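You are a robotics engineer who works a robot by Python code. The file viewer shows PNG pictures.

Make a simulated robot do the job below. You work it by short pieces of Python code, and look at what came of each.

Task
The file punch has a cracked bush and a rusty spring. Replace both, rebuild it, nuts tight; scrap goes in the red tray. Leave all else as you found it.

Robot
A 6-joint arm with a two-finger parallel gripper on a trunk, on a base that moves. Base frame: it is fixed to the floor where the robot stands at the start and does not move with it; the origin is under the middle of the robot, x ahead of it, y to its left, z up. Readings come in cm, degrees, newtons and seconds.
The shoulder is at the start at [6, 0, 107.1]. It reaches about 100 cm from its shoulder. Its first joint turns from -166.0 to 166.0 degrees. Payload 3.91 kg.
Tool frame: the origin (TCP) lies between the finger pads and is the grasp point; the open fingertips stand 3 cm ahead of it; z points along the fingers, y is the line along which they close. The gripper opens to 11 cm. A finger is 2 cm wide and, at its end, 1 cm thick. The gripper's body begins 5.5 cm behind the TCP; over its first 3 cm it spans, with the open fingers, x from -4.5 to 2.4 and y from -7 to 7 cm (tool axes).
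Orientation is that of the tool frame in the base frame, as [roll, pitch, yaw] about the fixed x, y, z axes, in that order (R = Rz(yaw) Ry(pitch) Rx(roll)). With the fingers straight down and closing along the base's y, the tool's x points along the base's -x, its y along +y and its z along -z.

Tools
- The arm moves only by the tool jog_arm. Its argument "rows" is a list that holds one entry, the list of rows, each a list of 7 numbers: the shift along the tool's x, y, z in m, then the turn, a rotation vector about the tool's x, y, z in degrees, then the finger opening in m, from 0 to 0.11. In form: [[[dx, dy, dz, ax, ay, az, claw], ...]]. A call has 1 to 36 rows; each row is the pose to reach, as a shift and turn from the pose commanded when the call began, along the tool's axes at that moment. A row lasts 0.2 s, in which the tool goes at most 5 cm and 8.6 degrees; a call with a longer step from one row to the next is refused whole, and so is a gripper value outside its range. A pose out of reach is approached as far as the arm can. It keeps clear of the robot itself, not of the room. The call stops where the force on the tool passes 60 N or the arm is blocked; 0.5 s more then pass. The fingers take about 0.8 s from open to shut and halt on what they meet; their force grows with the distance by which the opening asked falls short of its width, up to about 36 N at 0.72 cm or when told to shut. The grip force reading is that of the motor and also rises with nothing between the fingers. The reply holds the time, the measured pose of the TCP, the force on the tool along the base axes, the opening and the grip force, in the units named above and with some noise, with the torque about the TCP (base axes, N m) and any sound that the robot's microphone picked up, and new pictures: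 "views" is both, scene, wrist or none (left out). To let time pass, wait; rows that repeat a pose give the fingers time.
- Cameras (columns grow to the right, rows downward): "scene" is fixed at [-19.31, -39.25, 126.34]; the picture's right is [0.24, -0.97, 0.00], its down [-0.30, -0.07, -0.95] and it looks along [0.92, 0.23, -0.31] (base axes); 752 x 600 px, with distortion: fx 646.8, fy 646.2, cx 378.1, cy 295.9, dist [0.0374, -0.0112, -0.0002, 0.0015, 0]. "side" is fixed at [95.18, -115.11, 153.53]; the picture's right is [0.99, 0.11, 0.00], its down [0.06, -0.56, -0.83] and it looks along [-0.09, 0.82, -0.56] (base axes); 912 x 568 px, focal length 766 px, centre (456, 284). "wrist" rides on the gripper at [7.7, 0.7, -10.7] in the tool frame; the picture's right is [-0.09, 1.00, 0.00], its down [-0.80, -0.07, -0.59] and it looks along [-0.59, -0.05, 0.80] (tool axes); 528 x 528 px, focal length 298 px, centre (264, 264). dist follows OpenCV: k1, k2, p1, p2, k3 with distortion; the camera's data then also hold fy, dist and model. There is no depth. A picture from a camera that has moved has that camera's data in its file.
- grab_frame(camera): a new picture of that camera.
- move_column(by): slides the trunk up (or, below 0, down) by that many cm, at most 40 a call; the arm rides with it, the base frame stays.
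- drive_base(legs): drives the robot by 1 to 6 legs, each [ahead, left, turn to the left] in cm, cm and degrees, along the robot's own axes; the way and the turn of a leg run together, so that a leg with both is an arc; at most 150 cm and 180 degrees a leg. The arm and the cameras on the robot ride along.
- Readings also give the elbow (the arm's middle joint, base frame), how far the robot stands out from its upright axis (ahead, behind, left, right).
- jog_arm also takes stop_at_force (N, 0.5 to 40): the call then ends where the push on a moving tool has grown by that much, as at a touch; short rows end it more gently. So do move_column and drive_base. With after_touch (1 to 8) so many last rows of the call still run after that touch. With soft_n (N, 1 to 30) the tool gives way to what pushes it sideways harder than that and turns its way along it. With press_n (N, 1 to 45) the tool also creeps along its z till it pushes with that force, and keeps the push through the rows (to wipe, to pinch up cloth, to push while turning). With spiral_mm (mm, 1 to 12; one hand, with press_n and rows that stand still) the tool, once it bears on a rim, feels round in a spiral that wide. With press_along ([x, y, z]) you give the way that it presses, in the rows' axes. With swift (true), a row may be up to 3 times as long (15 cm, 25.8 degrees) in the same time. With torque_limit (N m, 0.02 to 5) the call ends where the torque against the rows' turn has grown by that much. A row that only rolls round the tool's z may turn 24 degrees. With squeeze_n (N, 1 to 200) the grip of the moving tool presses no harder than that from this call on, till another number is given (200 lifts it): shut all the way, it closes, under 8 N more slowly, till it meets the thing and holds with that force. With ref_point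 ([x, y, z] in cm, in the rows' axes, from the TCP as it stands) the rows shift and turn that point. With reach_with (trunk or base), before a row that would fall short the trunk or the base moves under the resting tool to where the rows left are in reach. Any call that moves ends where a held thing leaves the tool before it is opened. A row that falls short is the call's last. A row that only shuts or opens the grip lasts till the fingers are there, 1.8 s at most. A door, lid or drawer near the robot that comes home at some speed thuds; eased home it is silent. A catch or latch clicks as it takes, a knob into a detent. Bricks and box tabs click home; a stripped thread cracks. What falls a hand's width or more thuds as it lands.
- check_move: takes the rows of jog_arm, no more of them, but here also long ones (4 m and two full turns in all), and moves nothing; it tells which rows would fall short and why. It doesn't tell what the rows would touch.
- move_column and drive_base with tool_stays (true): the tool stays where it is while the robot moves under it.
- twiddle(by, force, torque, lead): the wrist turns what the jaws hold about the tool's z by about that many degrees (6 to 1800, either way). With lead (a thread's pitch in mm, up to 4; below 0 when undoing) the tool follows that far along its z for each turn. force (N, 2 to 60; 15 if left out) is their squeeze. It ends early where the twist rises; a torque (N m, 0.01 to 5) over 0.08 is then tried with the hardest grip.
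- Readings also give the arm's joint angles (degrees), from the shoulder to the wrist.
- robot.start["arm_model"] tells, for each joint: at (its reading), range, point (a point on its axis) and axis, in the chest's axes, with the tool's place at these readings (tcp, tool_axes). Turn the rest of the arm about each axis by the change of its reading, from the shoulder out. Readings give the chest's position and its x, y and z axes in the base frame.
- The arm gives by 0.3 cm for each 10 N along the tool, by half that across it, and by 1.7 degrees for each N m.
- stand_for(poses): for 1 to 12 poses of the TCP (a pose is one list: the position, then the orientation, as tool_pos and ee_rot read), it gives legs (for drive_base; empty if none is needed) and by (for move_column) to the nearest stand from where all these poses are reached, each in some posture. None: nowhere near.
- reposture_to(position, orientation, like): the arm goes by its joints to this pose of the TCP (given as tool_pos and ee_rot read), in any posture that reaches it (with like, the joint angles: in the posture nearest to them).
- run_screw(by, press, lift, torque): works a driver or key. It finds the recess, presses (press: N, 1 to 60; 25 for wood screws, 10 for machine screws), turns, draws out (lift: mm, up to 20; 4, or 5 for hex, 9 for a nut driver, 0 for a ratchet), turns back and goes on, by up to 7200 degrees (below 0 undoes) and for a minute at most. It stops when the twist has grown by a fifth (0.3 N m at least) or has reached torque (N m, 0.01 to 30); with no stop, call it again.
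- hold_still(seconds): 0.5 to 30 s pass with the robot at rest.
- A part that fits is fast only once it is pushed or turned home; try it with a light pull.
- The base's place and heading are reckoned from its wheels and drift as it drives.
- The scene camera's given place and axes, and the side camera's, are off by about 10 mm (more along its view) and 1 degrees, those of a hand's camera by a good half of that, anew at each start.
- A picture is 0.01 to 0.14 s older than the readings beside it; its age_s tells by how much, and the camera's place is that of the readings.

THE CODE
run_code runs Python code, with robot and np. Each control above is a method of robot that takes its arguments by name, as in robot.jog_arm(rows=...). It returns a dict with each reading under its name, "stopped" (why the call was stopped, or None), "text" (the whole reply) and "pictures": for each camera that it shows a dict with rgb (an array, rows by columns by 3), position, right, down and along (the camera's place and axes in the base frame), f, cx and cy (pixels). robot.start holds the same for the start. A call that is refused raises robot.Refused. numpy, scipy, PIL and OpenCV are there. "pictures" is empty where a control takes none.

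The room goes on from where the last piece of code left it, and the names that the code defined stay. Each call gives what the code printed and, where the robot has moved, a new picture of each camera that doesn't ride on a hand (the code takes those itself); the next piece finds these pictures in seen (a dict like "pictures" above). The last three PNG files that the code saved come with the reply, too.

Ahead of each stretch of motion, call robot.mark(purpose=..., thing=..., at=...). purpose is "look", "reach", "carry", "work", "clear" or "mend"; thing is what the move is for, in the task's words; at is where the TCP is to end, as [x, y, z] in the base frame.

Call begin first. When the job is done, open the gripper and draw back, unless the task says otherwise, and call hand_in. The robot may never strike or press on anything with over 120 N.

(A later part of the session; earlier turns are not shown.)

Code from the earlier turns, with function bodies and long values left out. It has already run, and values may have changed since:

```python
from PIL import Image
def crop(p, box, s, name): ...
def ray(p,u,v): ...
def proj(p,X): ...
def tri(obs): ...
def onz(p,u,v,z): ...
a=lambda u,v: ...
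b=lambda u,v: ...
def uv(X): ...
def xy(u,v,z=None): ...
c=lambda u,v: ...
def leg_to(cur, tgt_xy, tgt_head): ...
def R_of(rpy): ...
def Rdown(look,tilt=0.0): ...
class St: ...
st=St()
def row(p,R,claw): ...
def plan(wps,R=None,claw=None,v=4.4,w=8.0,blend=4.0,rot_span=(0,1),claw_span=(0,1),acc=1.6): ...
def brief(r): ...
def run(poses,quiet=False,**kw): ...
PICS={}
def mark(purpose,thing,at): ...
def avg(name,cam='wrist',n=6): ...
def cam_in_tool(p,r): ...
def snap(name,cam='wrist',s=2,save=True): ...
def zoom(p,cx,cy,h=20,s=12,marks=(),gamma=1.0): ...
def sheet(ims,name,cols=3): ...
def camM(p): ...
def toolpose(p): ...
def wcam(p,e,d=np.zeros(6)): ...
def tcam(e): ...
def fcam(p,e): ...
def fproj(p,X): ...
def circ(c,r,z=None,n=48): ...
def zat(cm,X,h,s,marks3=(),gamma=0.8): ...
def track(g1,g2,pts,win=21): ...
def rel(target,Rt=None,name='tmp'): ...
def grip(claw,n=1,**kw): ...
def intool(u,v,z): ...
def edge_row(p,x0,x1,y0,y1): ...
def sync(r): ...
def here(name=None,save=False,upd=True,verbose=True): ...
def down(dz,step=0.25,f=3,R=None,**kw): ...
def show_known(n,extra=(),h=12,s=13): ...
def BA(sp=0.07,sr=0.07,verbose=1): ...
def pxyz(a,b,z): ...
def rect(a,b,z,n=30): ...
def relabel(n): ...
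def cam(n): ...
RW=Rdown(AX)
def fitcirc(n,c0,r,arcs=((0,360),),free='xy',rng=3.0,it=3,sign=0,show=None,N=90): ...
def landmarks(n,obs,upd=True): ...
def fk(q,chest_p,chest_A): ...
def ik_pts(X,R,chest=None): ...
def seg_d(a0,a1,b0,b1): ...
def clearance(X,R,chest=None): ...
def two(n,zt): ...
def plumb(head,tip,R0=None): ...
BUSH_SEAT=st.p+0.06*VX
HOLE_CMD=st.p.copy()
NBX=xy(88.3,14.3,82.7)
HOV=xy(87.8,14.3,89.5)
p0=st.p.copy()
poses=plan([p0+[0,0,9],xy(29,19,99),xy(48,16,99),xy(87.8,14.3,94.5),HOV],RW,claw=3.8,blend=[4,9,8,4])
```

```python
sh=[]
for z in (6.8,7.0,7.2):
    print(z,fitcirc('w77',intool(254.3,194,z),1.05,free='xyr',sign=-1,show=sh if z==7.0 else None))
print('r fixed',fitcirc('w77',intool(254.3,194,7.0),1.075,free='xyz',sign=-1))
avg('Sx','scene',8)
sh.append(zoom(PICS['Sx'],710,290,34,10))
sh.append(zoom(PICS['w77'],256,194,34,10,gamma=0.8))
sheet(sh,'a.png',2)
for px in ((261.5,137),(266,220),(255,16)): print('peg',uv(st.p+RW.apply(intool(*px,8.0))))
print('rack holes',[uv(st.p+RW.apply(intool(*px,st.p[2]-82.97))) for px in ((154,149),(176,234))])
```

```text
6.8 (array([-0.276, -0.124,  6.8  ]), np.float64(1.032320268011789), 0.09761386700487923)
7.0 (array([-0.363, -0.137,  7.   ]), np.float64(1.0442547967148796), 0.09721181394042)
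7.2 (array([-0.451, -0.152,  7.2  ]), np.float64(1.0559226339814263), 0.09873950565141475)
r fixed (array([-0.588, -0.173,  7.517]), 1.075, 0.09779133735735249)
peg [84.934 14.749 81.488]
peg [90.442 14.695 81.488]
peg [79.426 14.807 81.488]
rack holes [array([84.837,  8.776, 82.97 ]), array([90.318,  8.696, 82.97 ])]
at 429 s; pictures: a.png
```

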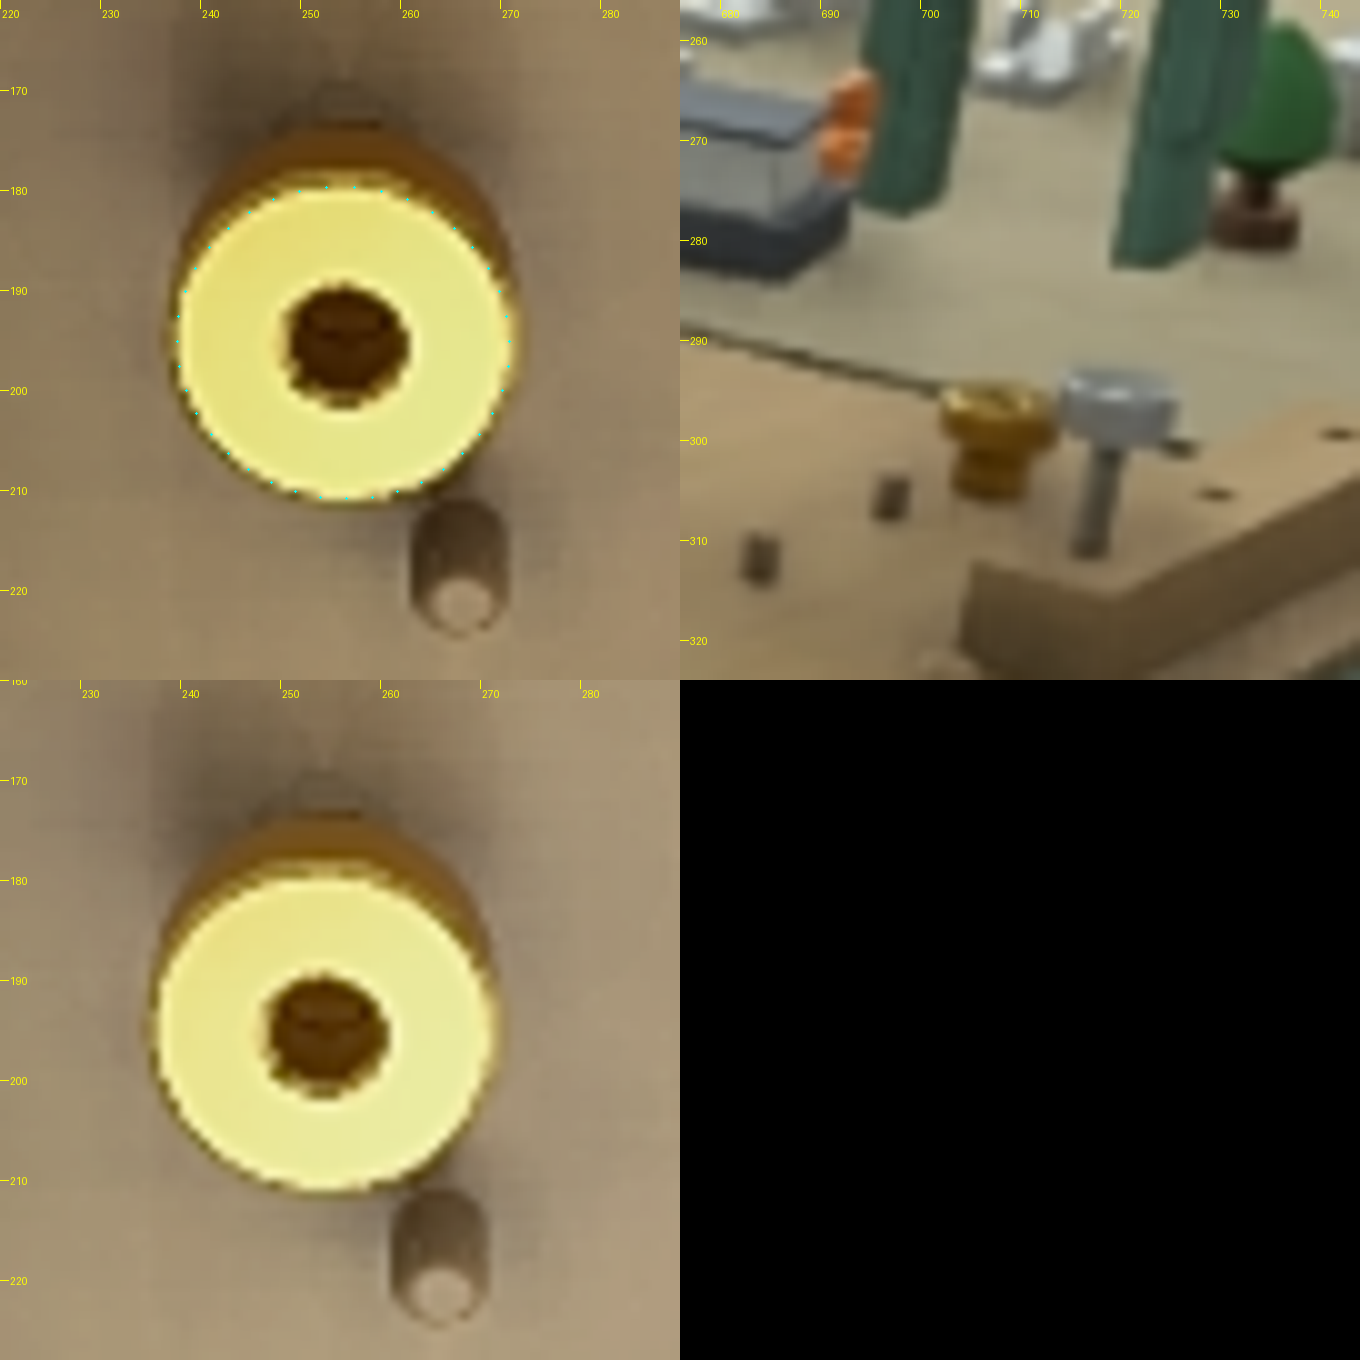

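```python
c=np.array([-0.32,-0.13,6.9])
B=st.p+RW.apply(c); print(uv(B))
G=B+[0,0,2.4]+RW.apply([0.03,0,0])
P77=st.p.copy()
mark('reach','new bush',G)
r=run(plan([G+[0,0,1.5],G],RW,v=2.0,blend=1.2),stop_at_force=4)
here('w78'); avg('w78',n=4)
sh=[]
for z in (2.2,2.4,2.6):
    print(z,fitcirc('w78',intool(254.3,227,z),1.05,free='xyr',sign=-1,show=sh if z==2.4 else None))
sh.append(zoom(PICS['w73'],254,227,34,10,gamma=0.8))
avg('Sx','scene',8)
sh.append(zoom(PICS['Sx'],710,295,34,10))
sheet(sh,'a.png',2)
```

```text
[88.112 14.095 82.588]
t 430.7 uvz [87.905 13.852 84.95 ] rot [179.9, 0.0, 146.5] F [0.4, -0.6, 0.0] M [0.01, -0.03, 0.0] open 3.83 grip 0.1 stop: None {"joints allow a turn about the tool's z of": [230.0, -110.0], 'stops so far': 1}
pic [88.06  13.913 85.052] read [87.905 13.852 84.95 ] cmd [88.082 14.095 84.988] rot err [ 0.246 -0.023  0.038]
2.2 (array([0.105, 0.018, 2.2  ]), np.float64(1.0250331310605836), 0.12779618055051667)
2.4 (array([-0.007,  0.001,  2.4  ]), np.float64(1.0410824778549108), 0.13442847274729253)
2.6 (array([-0.119, -0.015,  2.6  ]), np.float64(1.0570733395036305), 0.1278991251551053)
at 431 s; pictures: scene, side, a.png
```

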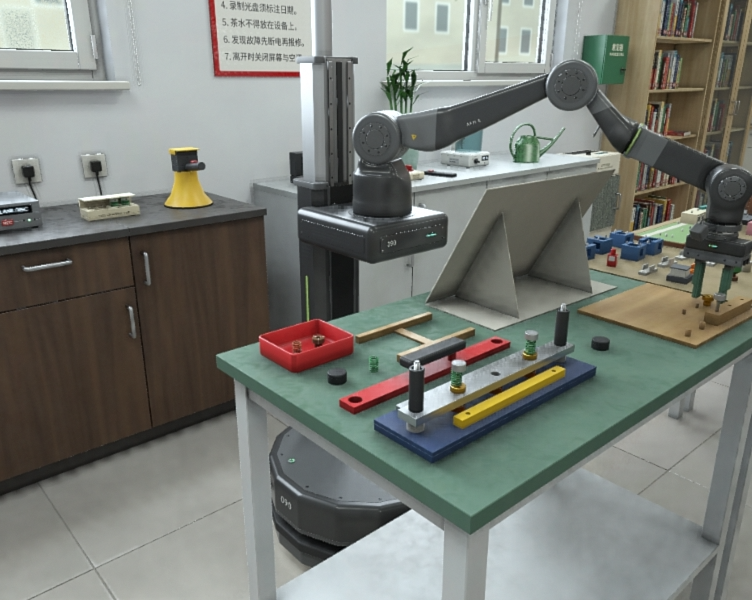

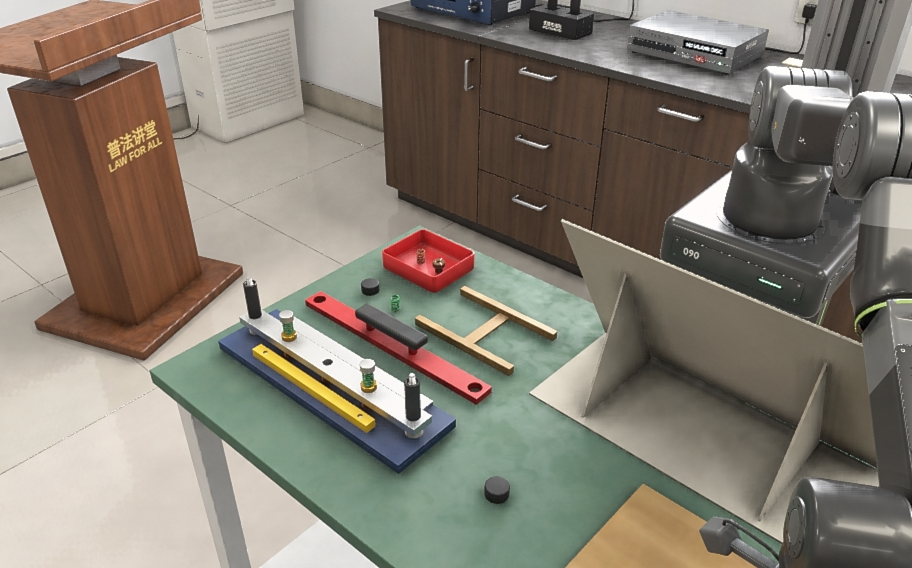

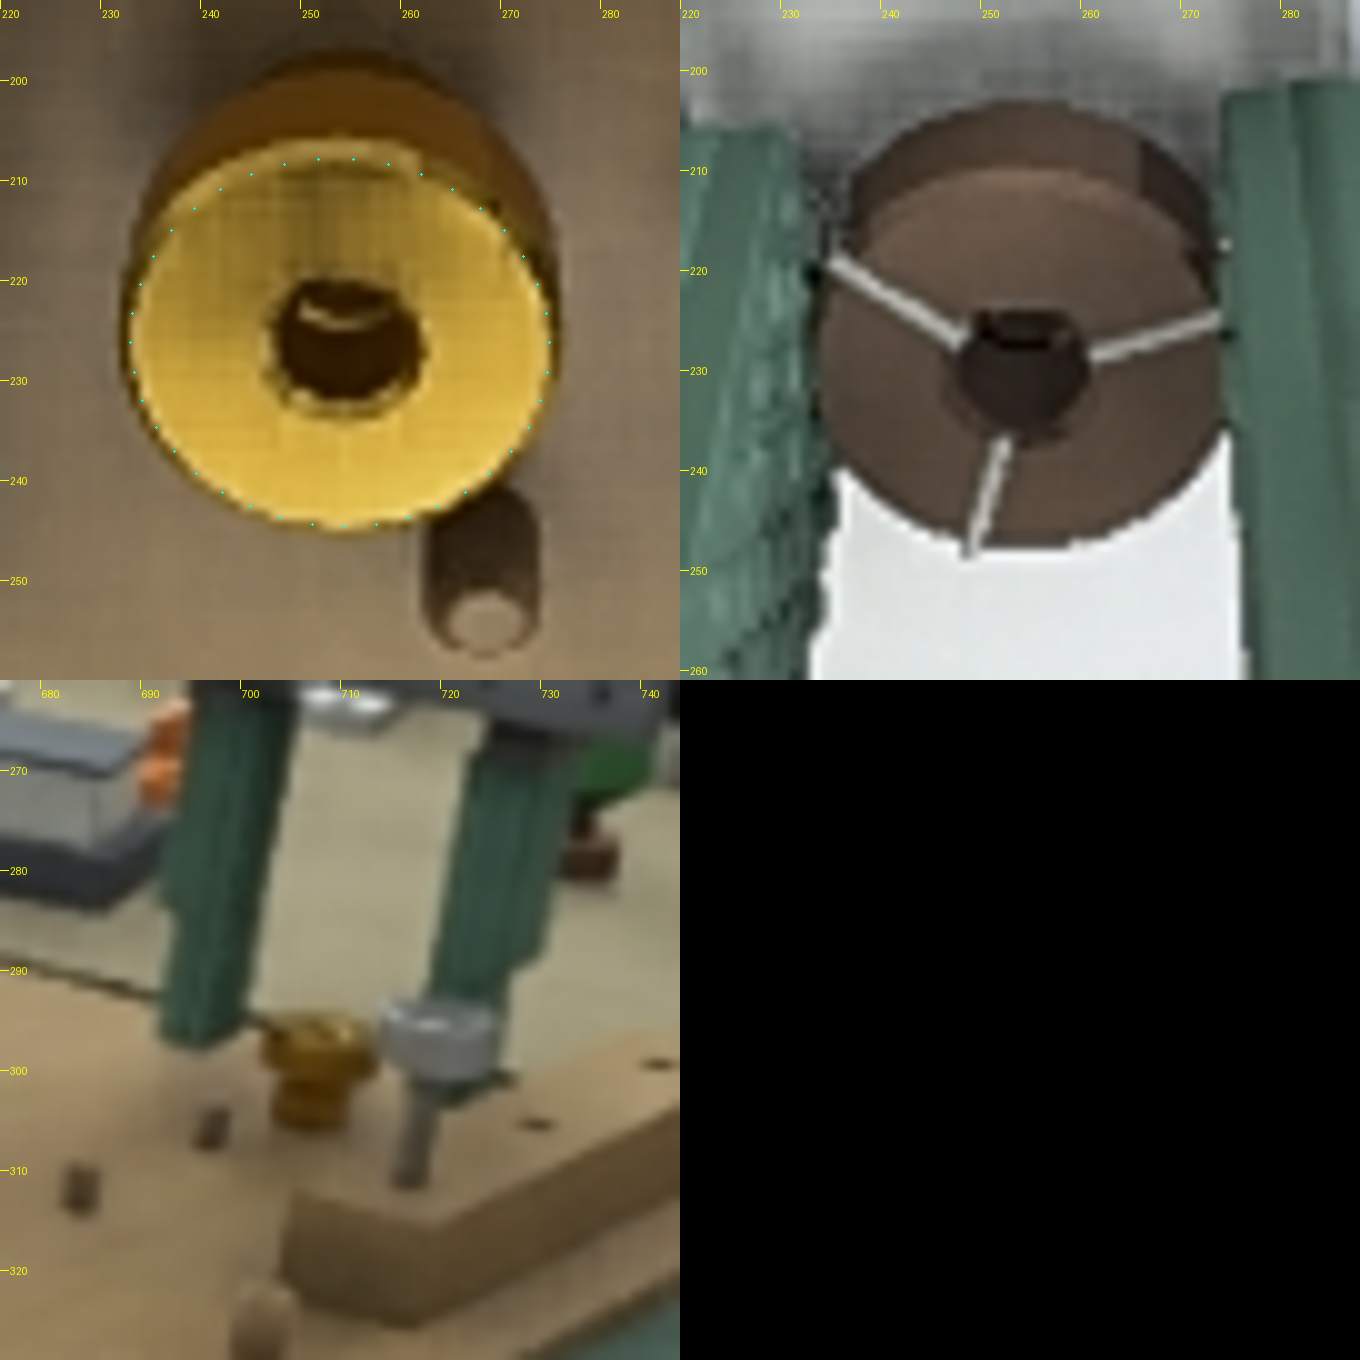

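```python
for z in (2.9,3.0,3.1,3.2,3.3): print(z,intool(254.5,197,z)[0].round(2),intool(254.5,203,z)[0].round(2))
r=grip(0,n=1,squeeze_n=30)
here('w79',upd=False)
mark('carry','new bush',BUSH_SEAT)
r=run(plan([st.p+[0,0,3.0]],RW,v=1.2),stop_at_force=6)
here('w80'); avg('w80',n=4)
sh=[zoom(PICS['w78'],254,222,34,10,gamma=0.8),zoom(PICS['w79'],254,222,34,10,gamma=0.8),zoom(PICS['w80'],254,222,34,10,gamma=0.8)]
avg('Sx','scene',8)
sh.append(zoom(PICS['Sx'],710,290,34,10))
sheet(sh,'a.png',2)
```

```text
2.9 1.36 1.05
3.0 1.31 1.0
3.1 1.27 0.95
3.2 1.23 0.91
3.3 1.18 0.86
t 432.1 uvz [87.902 13.874 85.11 ] rot [180.0, 0.0, 146.5] F [-1.2, 0.1, 0.8] M [0.06, 0.04, 0.0] open 2.06 grip 28.3 stop: None {'mean force': [-0.04, 0.1, 0.33], "joints allow a turn about the tool's z of": [230.0, -110.0], 'stops so far': 1}
pic [88.056 13.87  85.152] read [87.902 13.874 85.11 ] cmd [88.057 14.042 84.991] rot err [ 0.019  0.02  -0.09 ]
t 433.7 uvz [87.961 14.    88.1  ] rot [180.0, 0.0, 146.5] F [1.1, 0.1, -0.1] M [0.0, 0.0, -0.04] open 2.06 grip 28.5 stop: None {"joints allow a turn about the tool's z of": [230.0, -110.0], 'stops so far': 1}
pic [88.176 14.016 88.168] read [87.961 14.    88.1  ] cmd [88.057 14.042 87.991] rot err [0.143 0.001 0.017]
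at 434 s; pictures: scene, side, a.png
```

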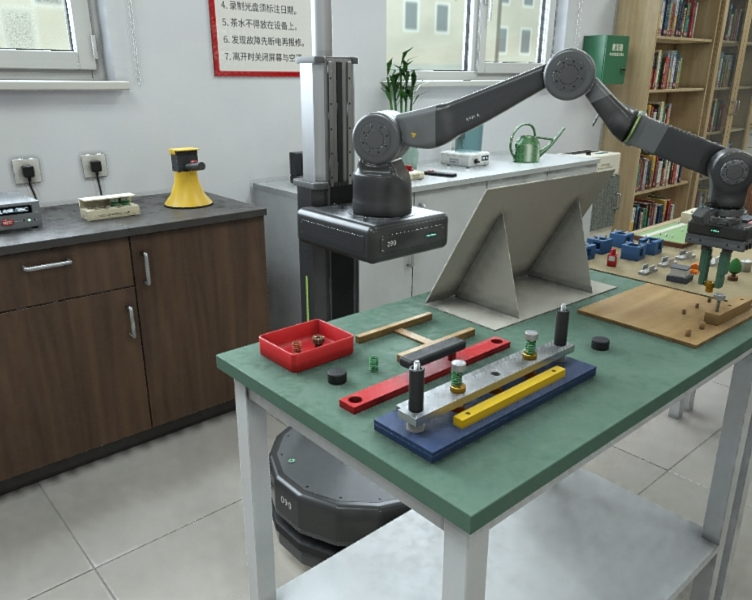

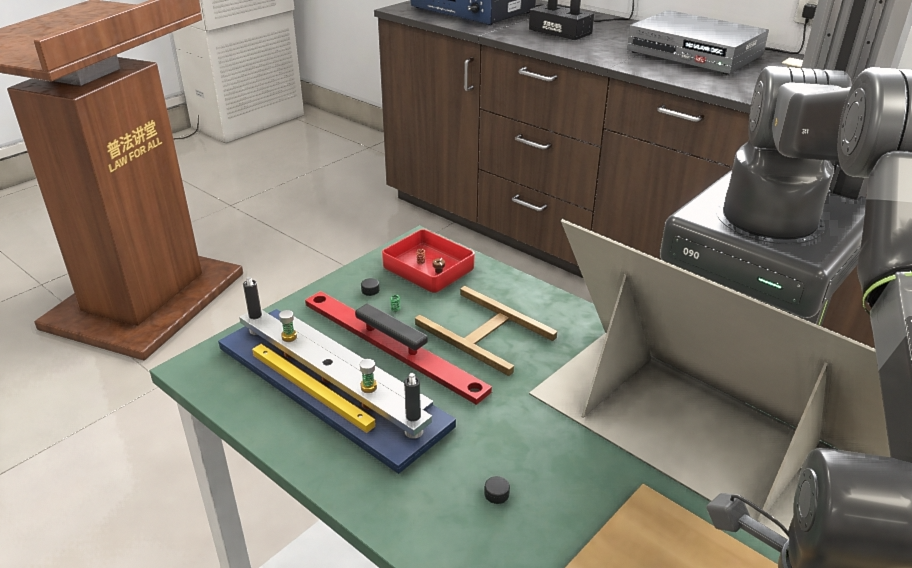

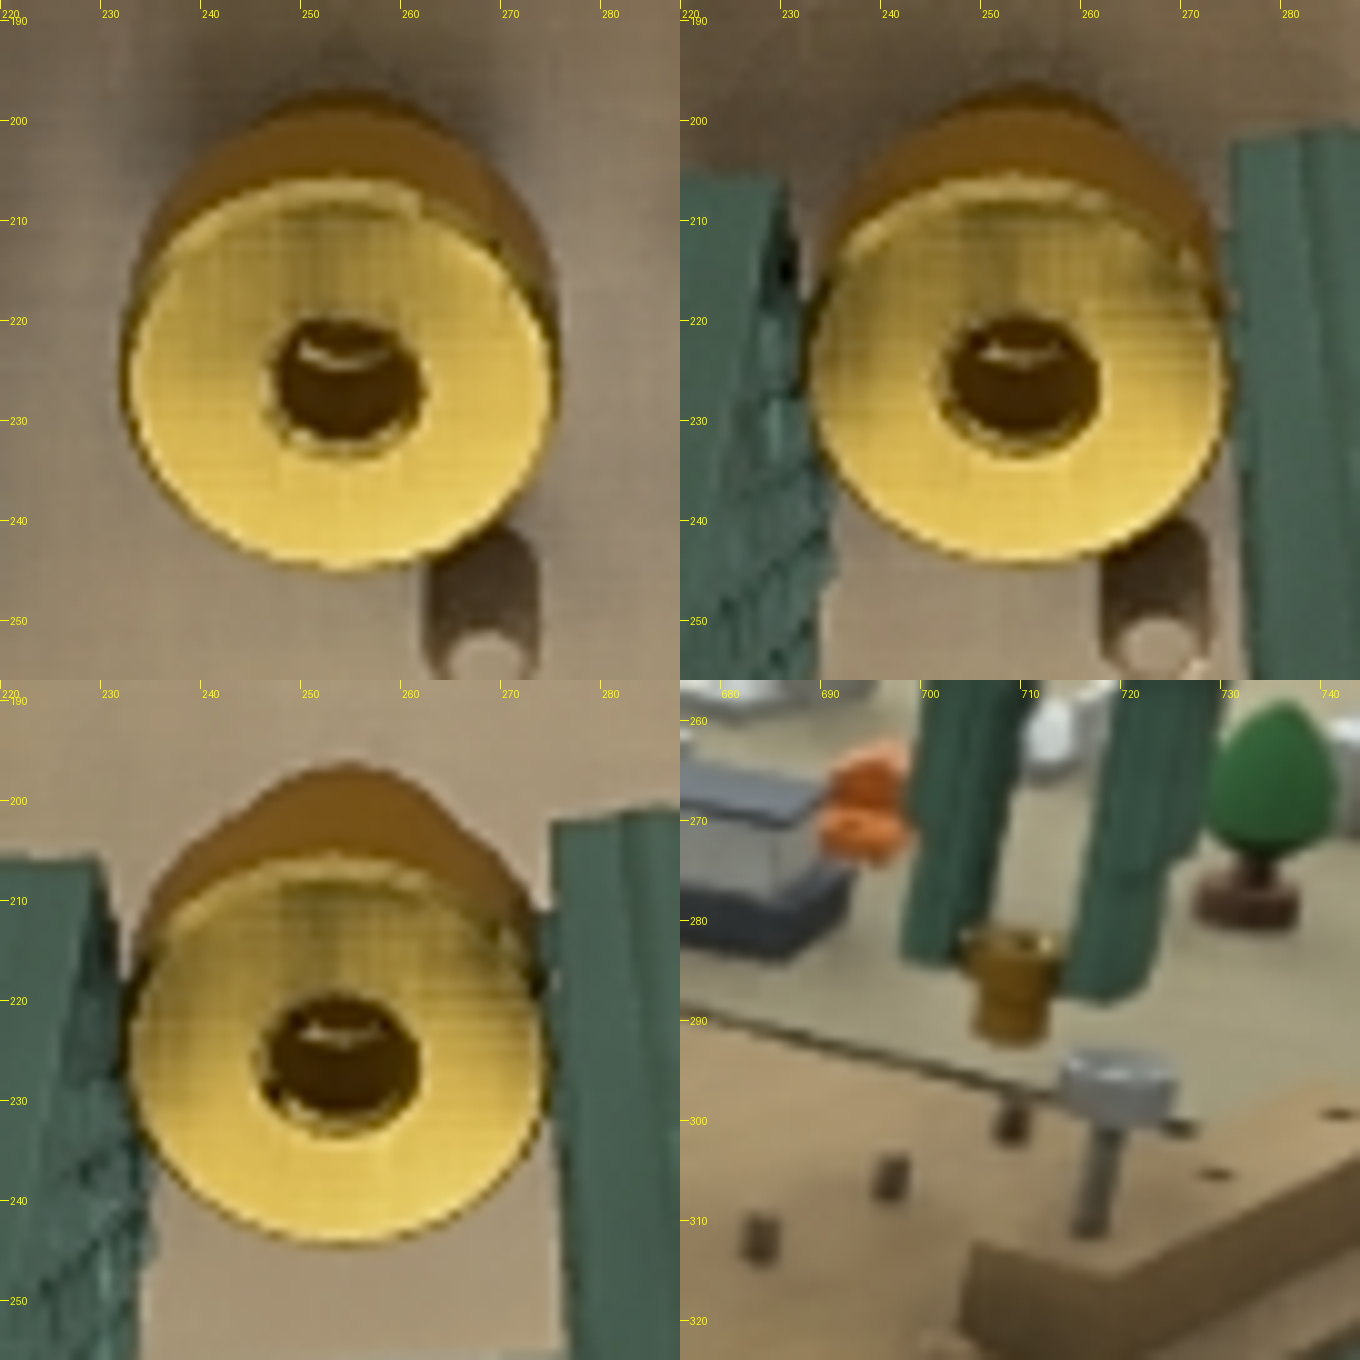

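```python
HOLE=HOLE_CMD+RW.apply([-0.042,0.195,6.05])
cb=fitcirc('w80',intool(254,225.5,2.45),1.04,free='xy',sign=-1)[0]; print(cb)
T=HOLE-RW.apply([cb[0],cb[1],6.05])
poses=plan([st.p+[0,0,6],xy(48,16,99.5),T+[0,0,8.8],T],RW,blend=[5,8,5])
print(len(poses),[float(clearance(q[0],q[1])[0]) for q in poses])
print([tuple(map(float,uv(q[0]).round(1))) for q in poses])
mark('carry','new bush',T-[0,0,3])
r=run(poses)
here('w81'); avg('w81',n=4)
sh=[]
print('hole',fitcirc('w81',intool(256,196,6.05),0.73,arcs=((-80,80),),free='xy',show=sh))
sh.append(zoom(PICS['w81'],255,205,34,10,gamma=0.8))
avg('Sx','scene',6); avg('Dx','side',6)
X=st.p-[0,0,4.5]
sh.append(zat(cam('Sx'),X,34,10)); sh.append(zat(cam('Dx'),X,34,10))
sheet(sh,'a.png',2)
```

```text
[ 0.01  -0.013  2.45 ]
21 [6.1, 7.8, 10.3, 11.7, 12.7, 13.6, 14.4, 15.1, 15.7, 16.3, 16.7, 17.0, 17.1, 17.0, 16.8, 16.5, 16.3, 15.0, 13.0, 11.7, 11.2]
[(88.1, 14.0, 88.9), (87.8, 14.0, 91.1), (85.5, 14.2, 94.0), (81.4, 14.4, 94.9), (77.2, 14.6, 95.5), (73.0, 14.8, 96.1), (68.9, 15.0, 96.6), (64.7, 15.2, 97.2), (60.5, 15.4, 97.8), (56.3, 15.6, 98.4), (52.2, 15.8, 98.9), (48.0, 15.9, 99.2), (43.7, 16.0, 99.4), (39.5, 16.1, 99.5), (35.3, 16.2, 99.5), (31.1, 16.2, 99.5), (26.9, 16.3, 99.5), (23.3, 16.3, 97.5), (22.6, 16.3, 93.9), (22.6, 16.3, 91.5), (22.6, 16.3, 90.7)]
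t 438.8 uvz [22.546 16.328 90.64 ] rot [-179.9, 0.1, 146.5] F [-0.1, 0.3, -0.7] M [0.05, 0.02, -0.02] open 2.06 grip 28.5 stop: None {"joints allow a turn about the tool's z of": [280.0, -50.0], 'stops so far': 1}
pic [22.758 16.275 90.752] read [22.546 16.328 90.64 ] cmd [22.647 16.329 90.705] rot err [-0.008  0.18   0.041]
hole (array([-0.087, -0.027,  6.05 ]), 0.73, 0.09768369391649362)
at 439 s; pictures: scene, side, a.png
```

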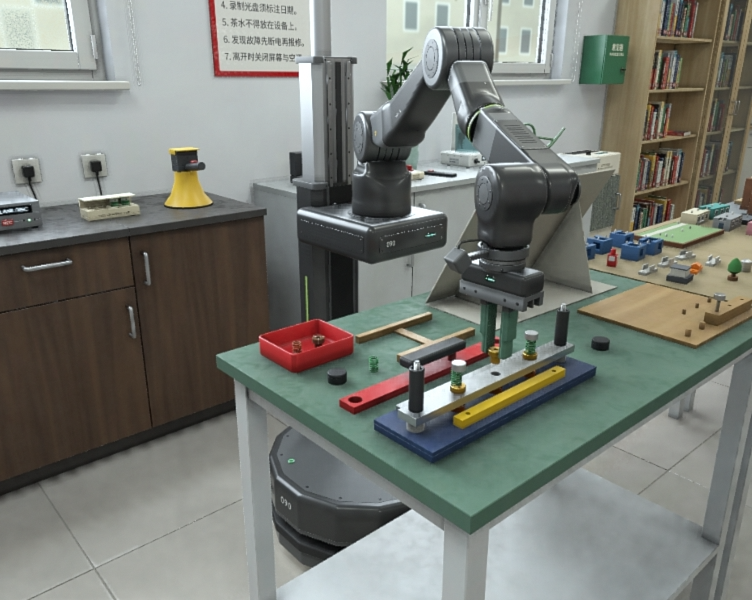

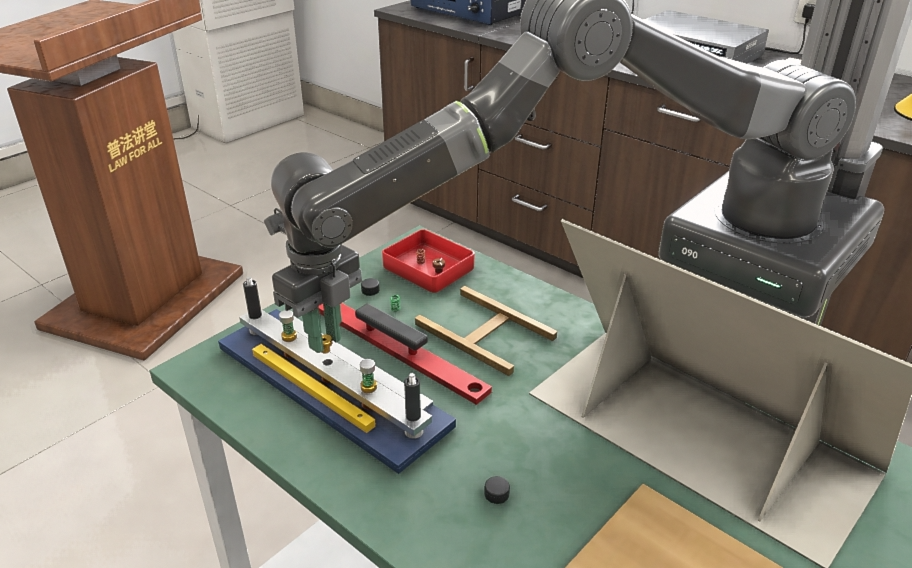

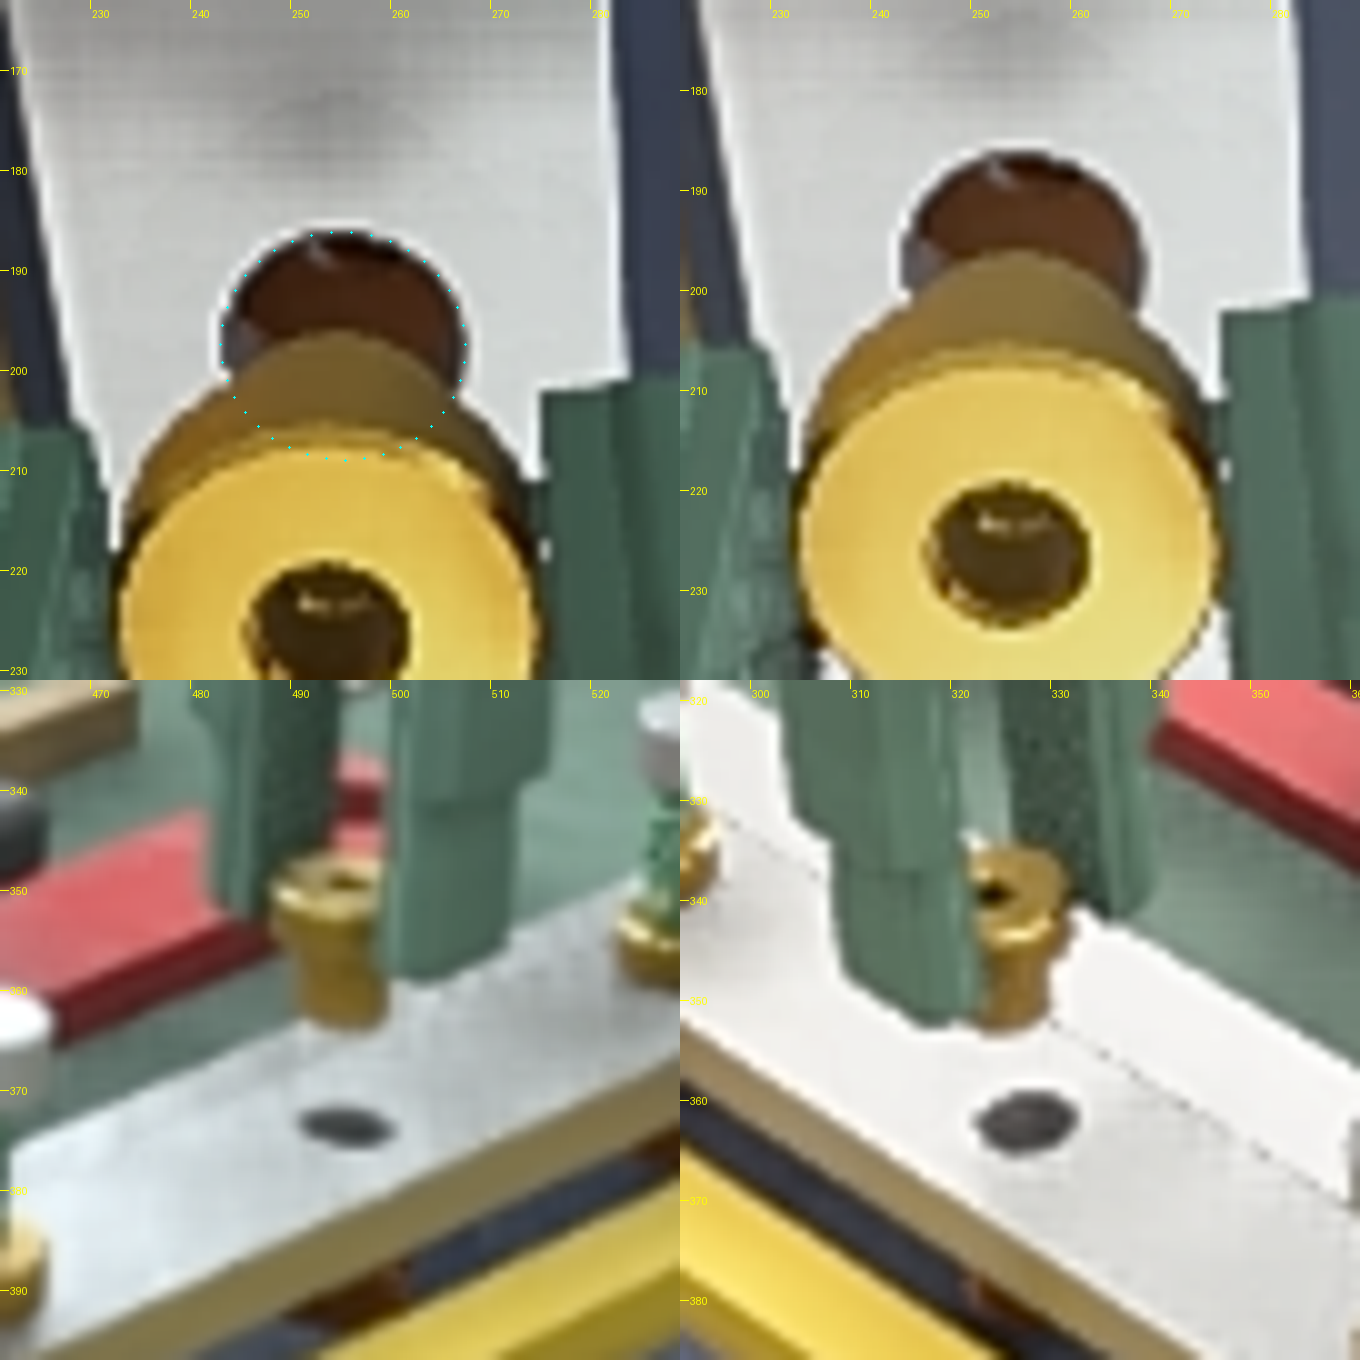

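```python
cs=fitcirc('w81',[0.17,0,4.08],0.69,arcs=((-40,40),),free='xy'); print('shank',cs)
d=np.array([-0.087-0.15,-0.027-0.0,0]); print(d)
p0=st.p+RW.apply(d)
poses=[(st.p+RW.apply(d)*0.6-[0,0,0.45],RW,0),(p0-[0,0,0.9],RW,0),(p0-[0,0,1.35],RW,0)]+[(p0-[0,0,dz],RW,0) for dz in np.arange(1.6,3.45,0.2)]
r=run(poses,stop_at_force=3)
here('w82'); avg('w82',n=4)
sh=[zoom(PICS['w82'],255,220,34,10,gamma=0.8),zoom(PICS['w73'],255,220,34,10,gamma=0.8)]
avg('Sx','scene',6); avg('Dx','side',6)
X=HOLE
sh.append(zat(cam('Sx'),X,34,10)); sh.append(zat(cam('Dx'),X,34,10))
sheet(sh,'a.png',2)
```

```text
shank (array([0.192, 0.018, 4.08 ]), 0.69, 0.09514696882778328)
[-0.237 -0.027  0.   ]
t 440.8 uvz [22.802 16.274 88.81 ] rot [-179.9, 0.0, 146.6] F [-0.6, 0.2, -0.8] M [-0.02, 0.04, -0.03] open 2.06 grip 28.6 stop: stopped in row 7: the force on the tool changed by as much as was asked; the commanded pose now lies on the row's line, as far along as the tool got {"joints allow a turn about the tool's z of": [280.0, -50.0], 'stops so far': 1, 'stopped in row 7': "the force on the tool changed by as much as was asked; the commanded pose now lies on the row's line, as far along as the tool got"}
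pic [23.032 16.302 88.968] read [22.802 16.274 88.81 ] cmd [22.802 16.274 88.81 ] rot err [ 0.002  0.124 -0.088]
at 441 s; pictures: scene, side, a.png
```

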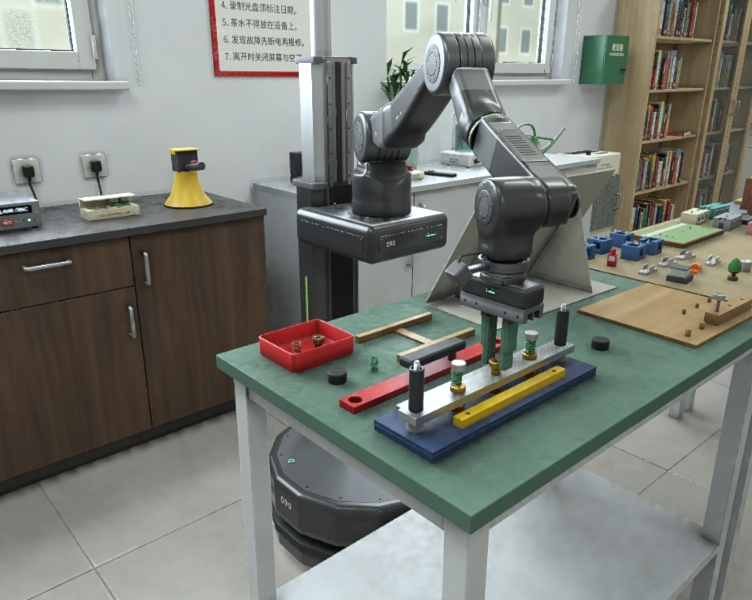

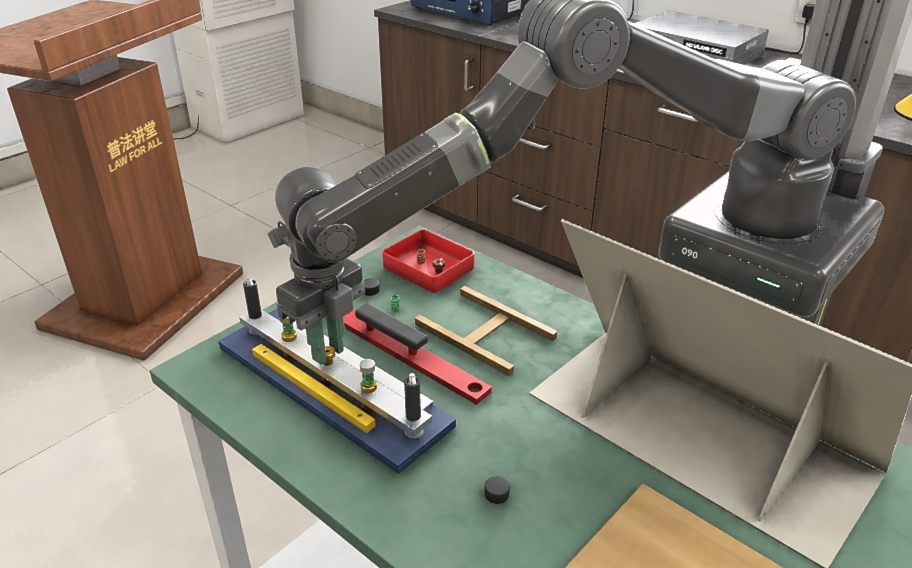

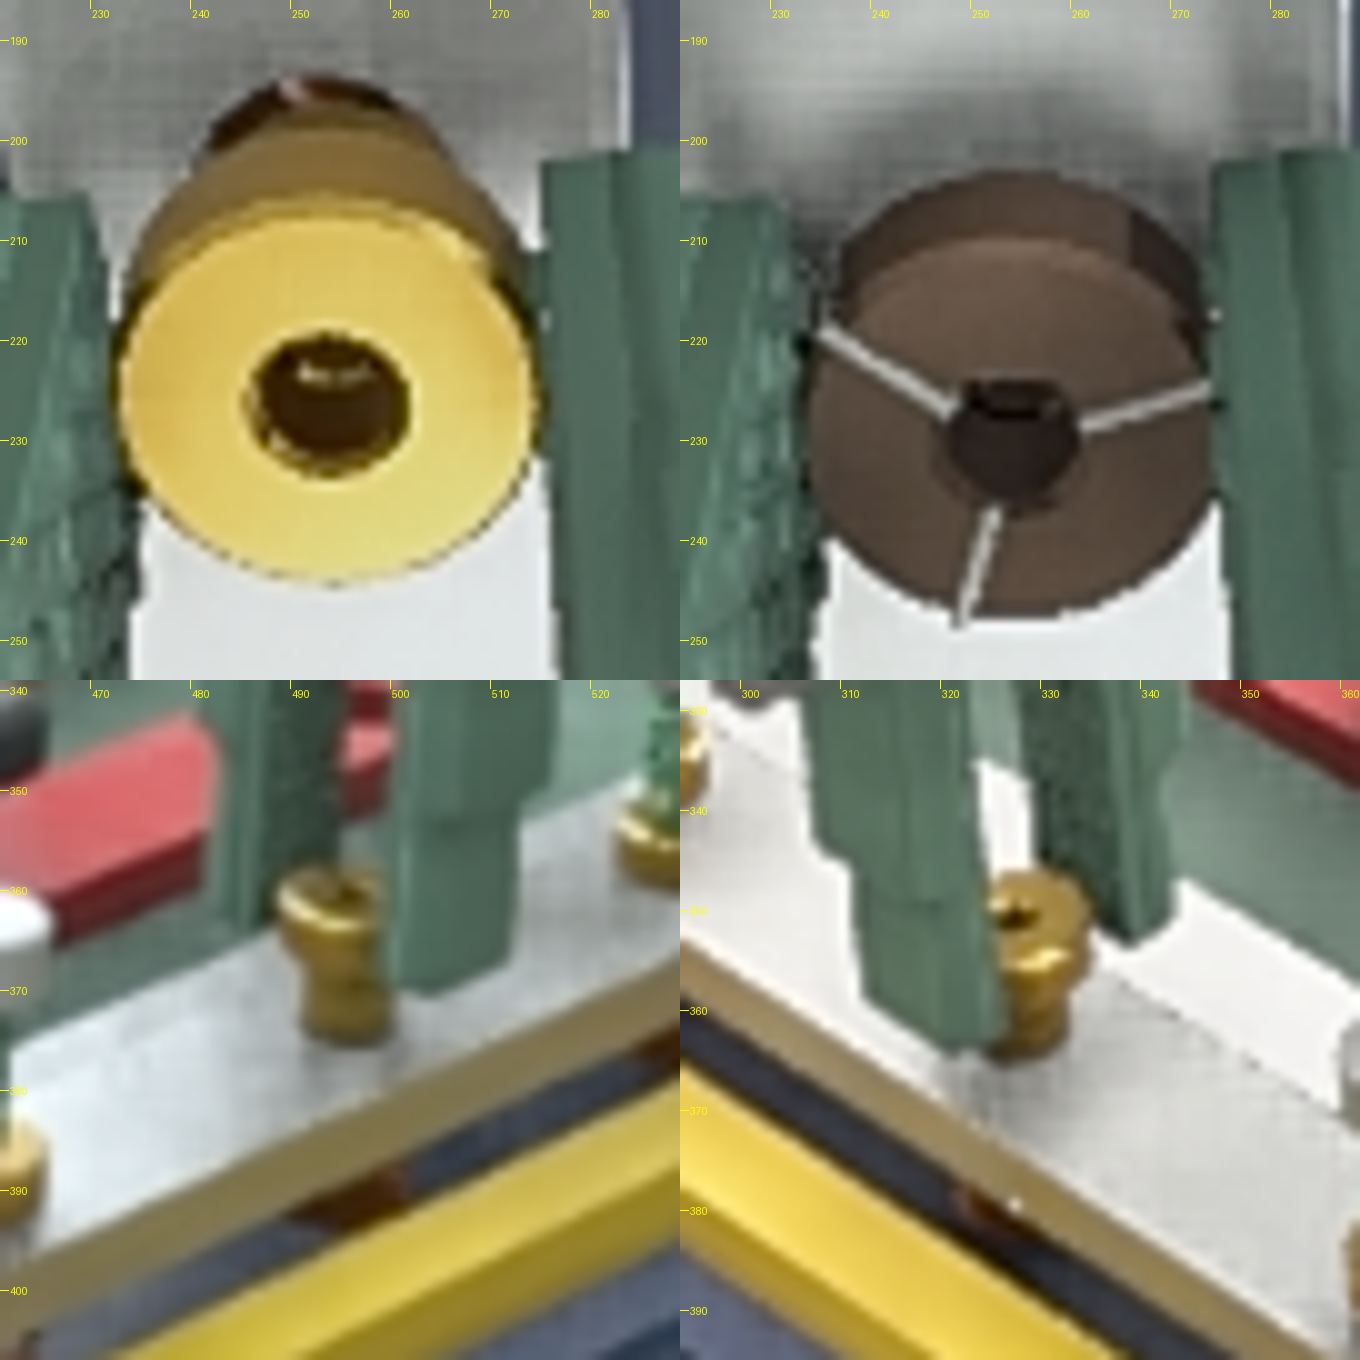

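```python
sh=[]
for z in (4.15,4.25):
    print('hole',z,fitcirc('w82',[0.28,-0.1,z],0.73,arcs=((-60,45),),free='xy',rng=1.5,sign=1,show=sh if z==4.25 else None))
print('shank (w80, clean background)',fitcirc('w80',[0.17,0,4.08],0.69,arcs=((-42,42),),free='xy',show=sh))
print('shank free r',fitcirc('w80',[0.17,0,4.08],0.69,arcs=((-45,45),),free='xyr'))
sh.append(zoom(PICS['w82'],254,200,17,40,gamma=0.7).resize((680,680)))
sheet(sh,'a.png',2)
```

```text
hole 4.15 (array([ 0.268, -0.054,  4.15 ]), 0.73, 0.10012909057913644)
hole 4.25 (array([ 0.226, -0.063,  4.25 ]), 0.73, 0.09562581003511963)
shank (w80, clean background) (array([0.18 , 0.018, 4.08 ]), 0.69, 0.09146395906294424)
shank free r (array([0.185, 0.018, 4.08 ]), np.float64(0.6853558147831025), 0.0828006040804443)
at 441 s; pictures: a.png
```

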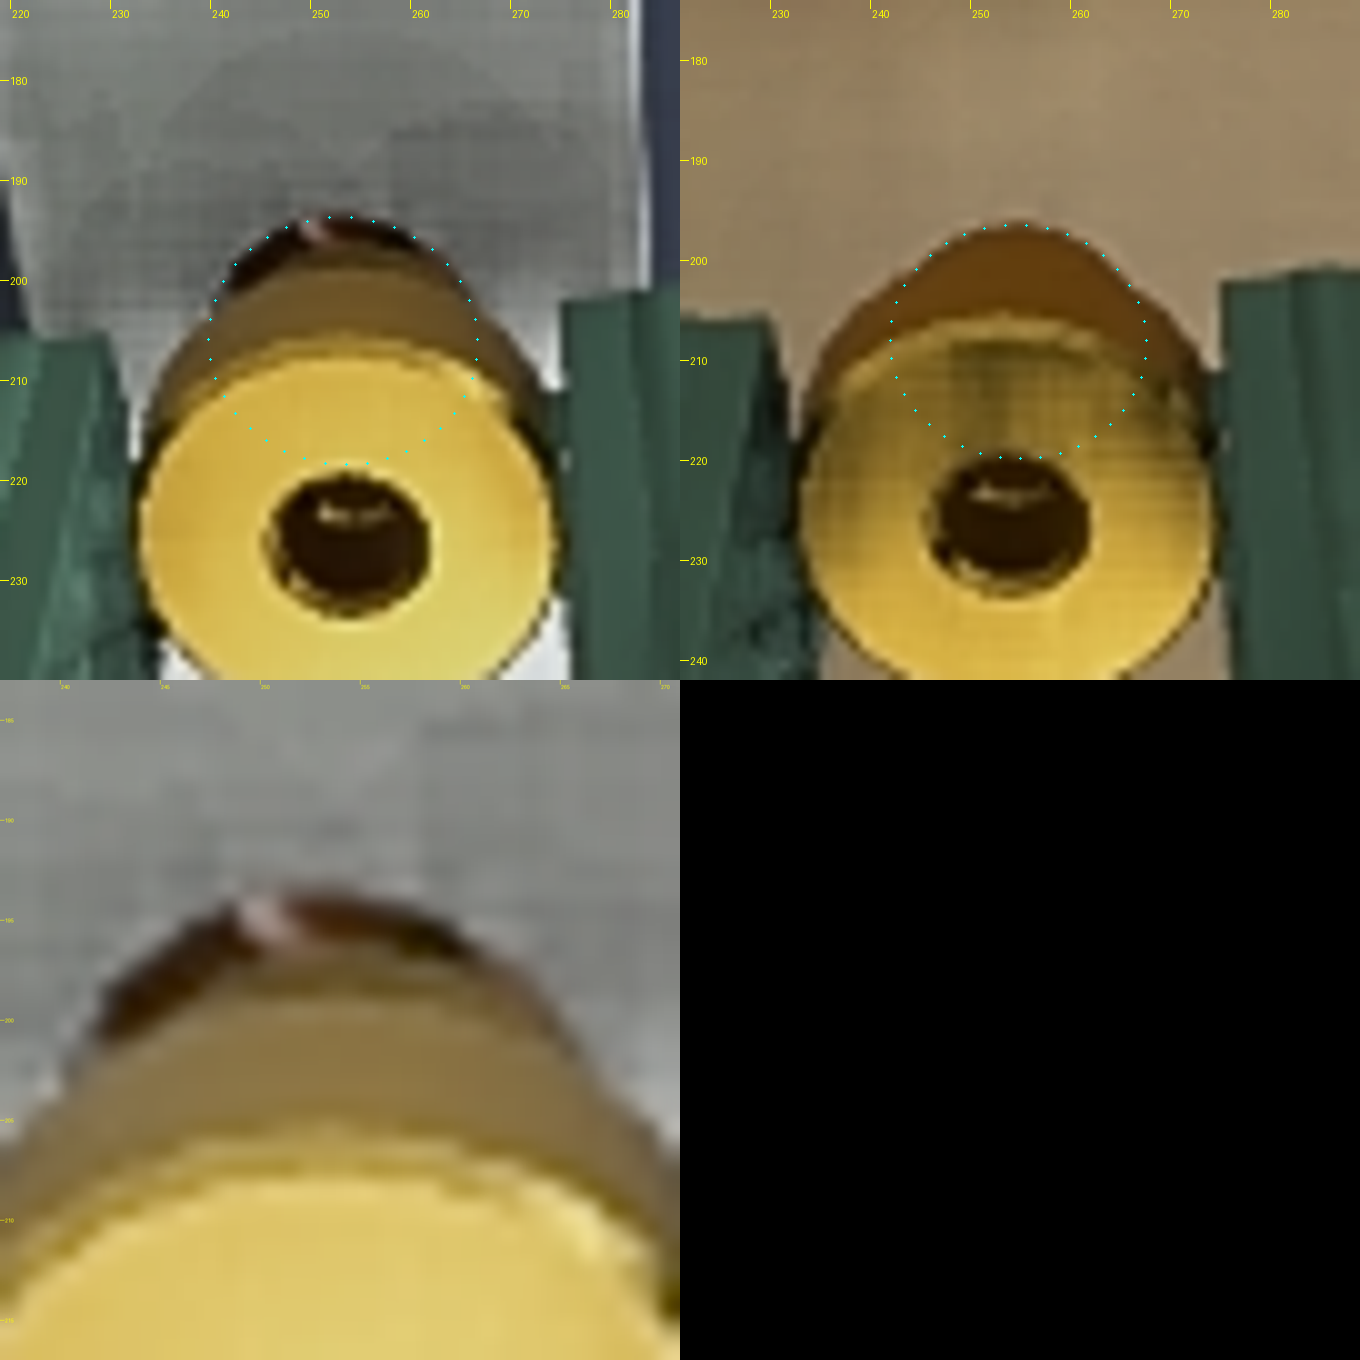

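```python
d=st.R.apply([0.07,-0.08,0]); p0=st.p+d
poses=[(p0,st.R,0)]+[(p0-[0,0,dz],st.R,0) for dz in np.arange(0.1,1.55,0.14)]
r=run(poses,stop_at_force=3.5)
here('w83'); avg('w83',n=4)
sh=[zoom(PICS['w83'],255,220,34,10,gamma=0.8),zoom(PICS['w73'],255,220,34,10,gamma=0.8)]
avg('Sx','scene',6); avg('Dx','side',6)
X=HOLE
sh.append(zat(cam('Sx'),X,34,10)); sh.append(zat(cam('Dx'),X,34,10))
sheet(sh,'a.png',2)
```

```text
t 443.8 uvz [22.754 16.326 87.65 ] rot [180.0, 0.0, 146.6] F [0.6, 0.4, 1.8] M [-0.01, -0.01, 0.0] open 2.06 grip 28.7 stop: stopped in row 12: the force on the tool changed by as much as was asked; the commanded pose now lies on the row's line, as far along as the tool got {"joints allow a turn about the tool's z of": [280.0, -50.0], 'stops so far': 1, 'stopped in row 12': "the force on the tool changed by as much as was asked; the commanded pose now lies on the row's line, as far along as the tool got"}
pic [22.846 16.316 87.824] read [22.754 16.326 87.65 ] cmd [22.754 16.326 87.65 ] rot err [-0.084  0.031 -0.115]
at 444 s; pictures: scene, side, a.png
```

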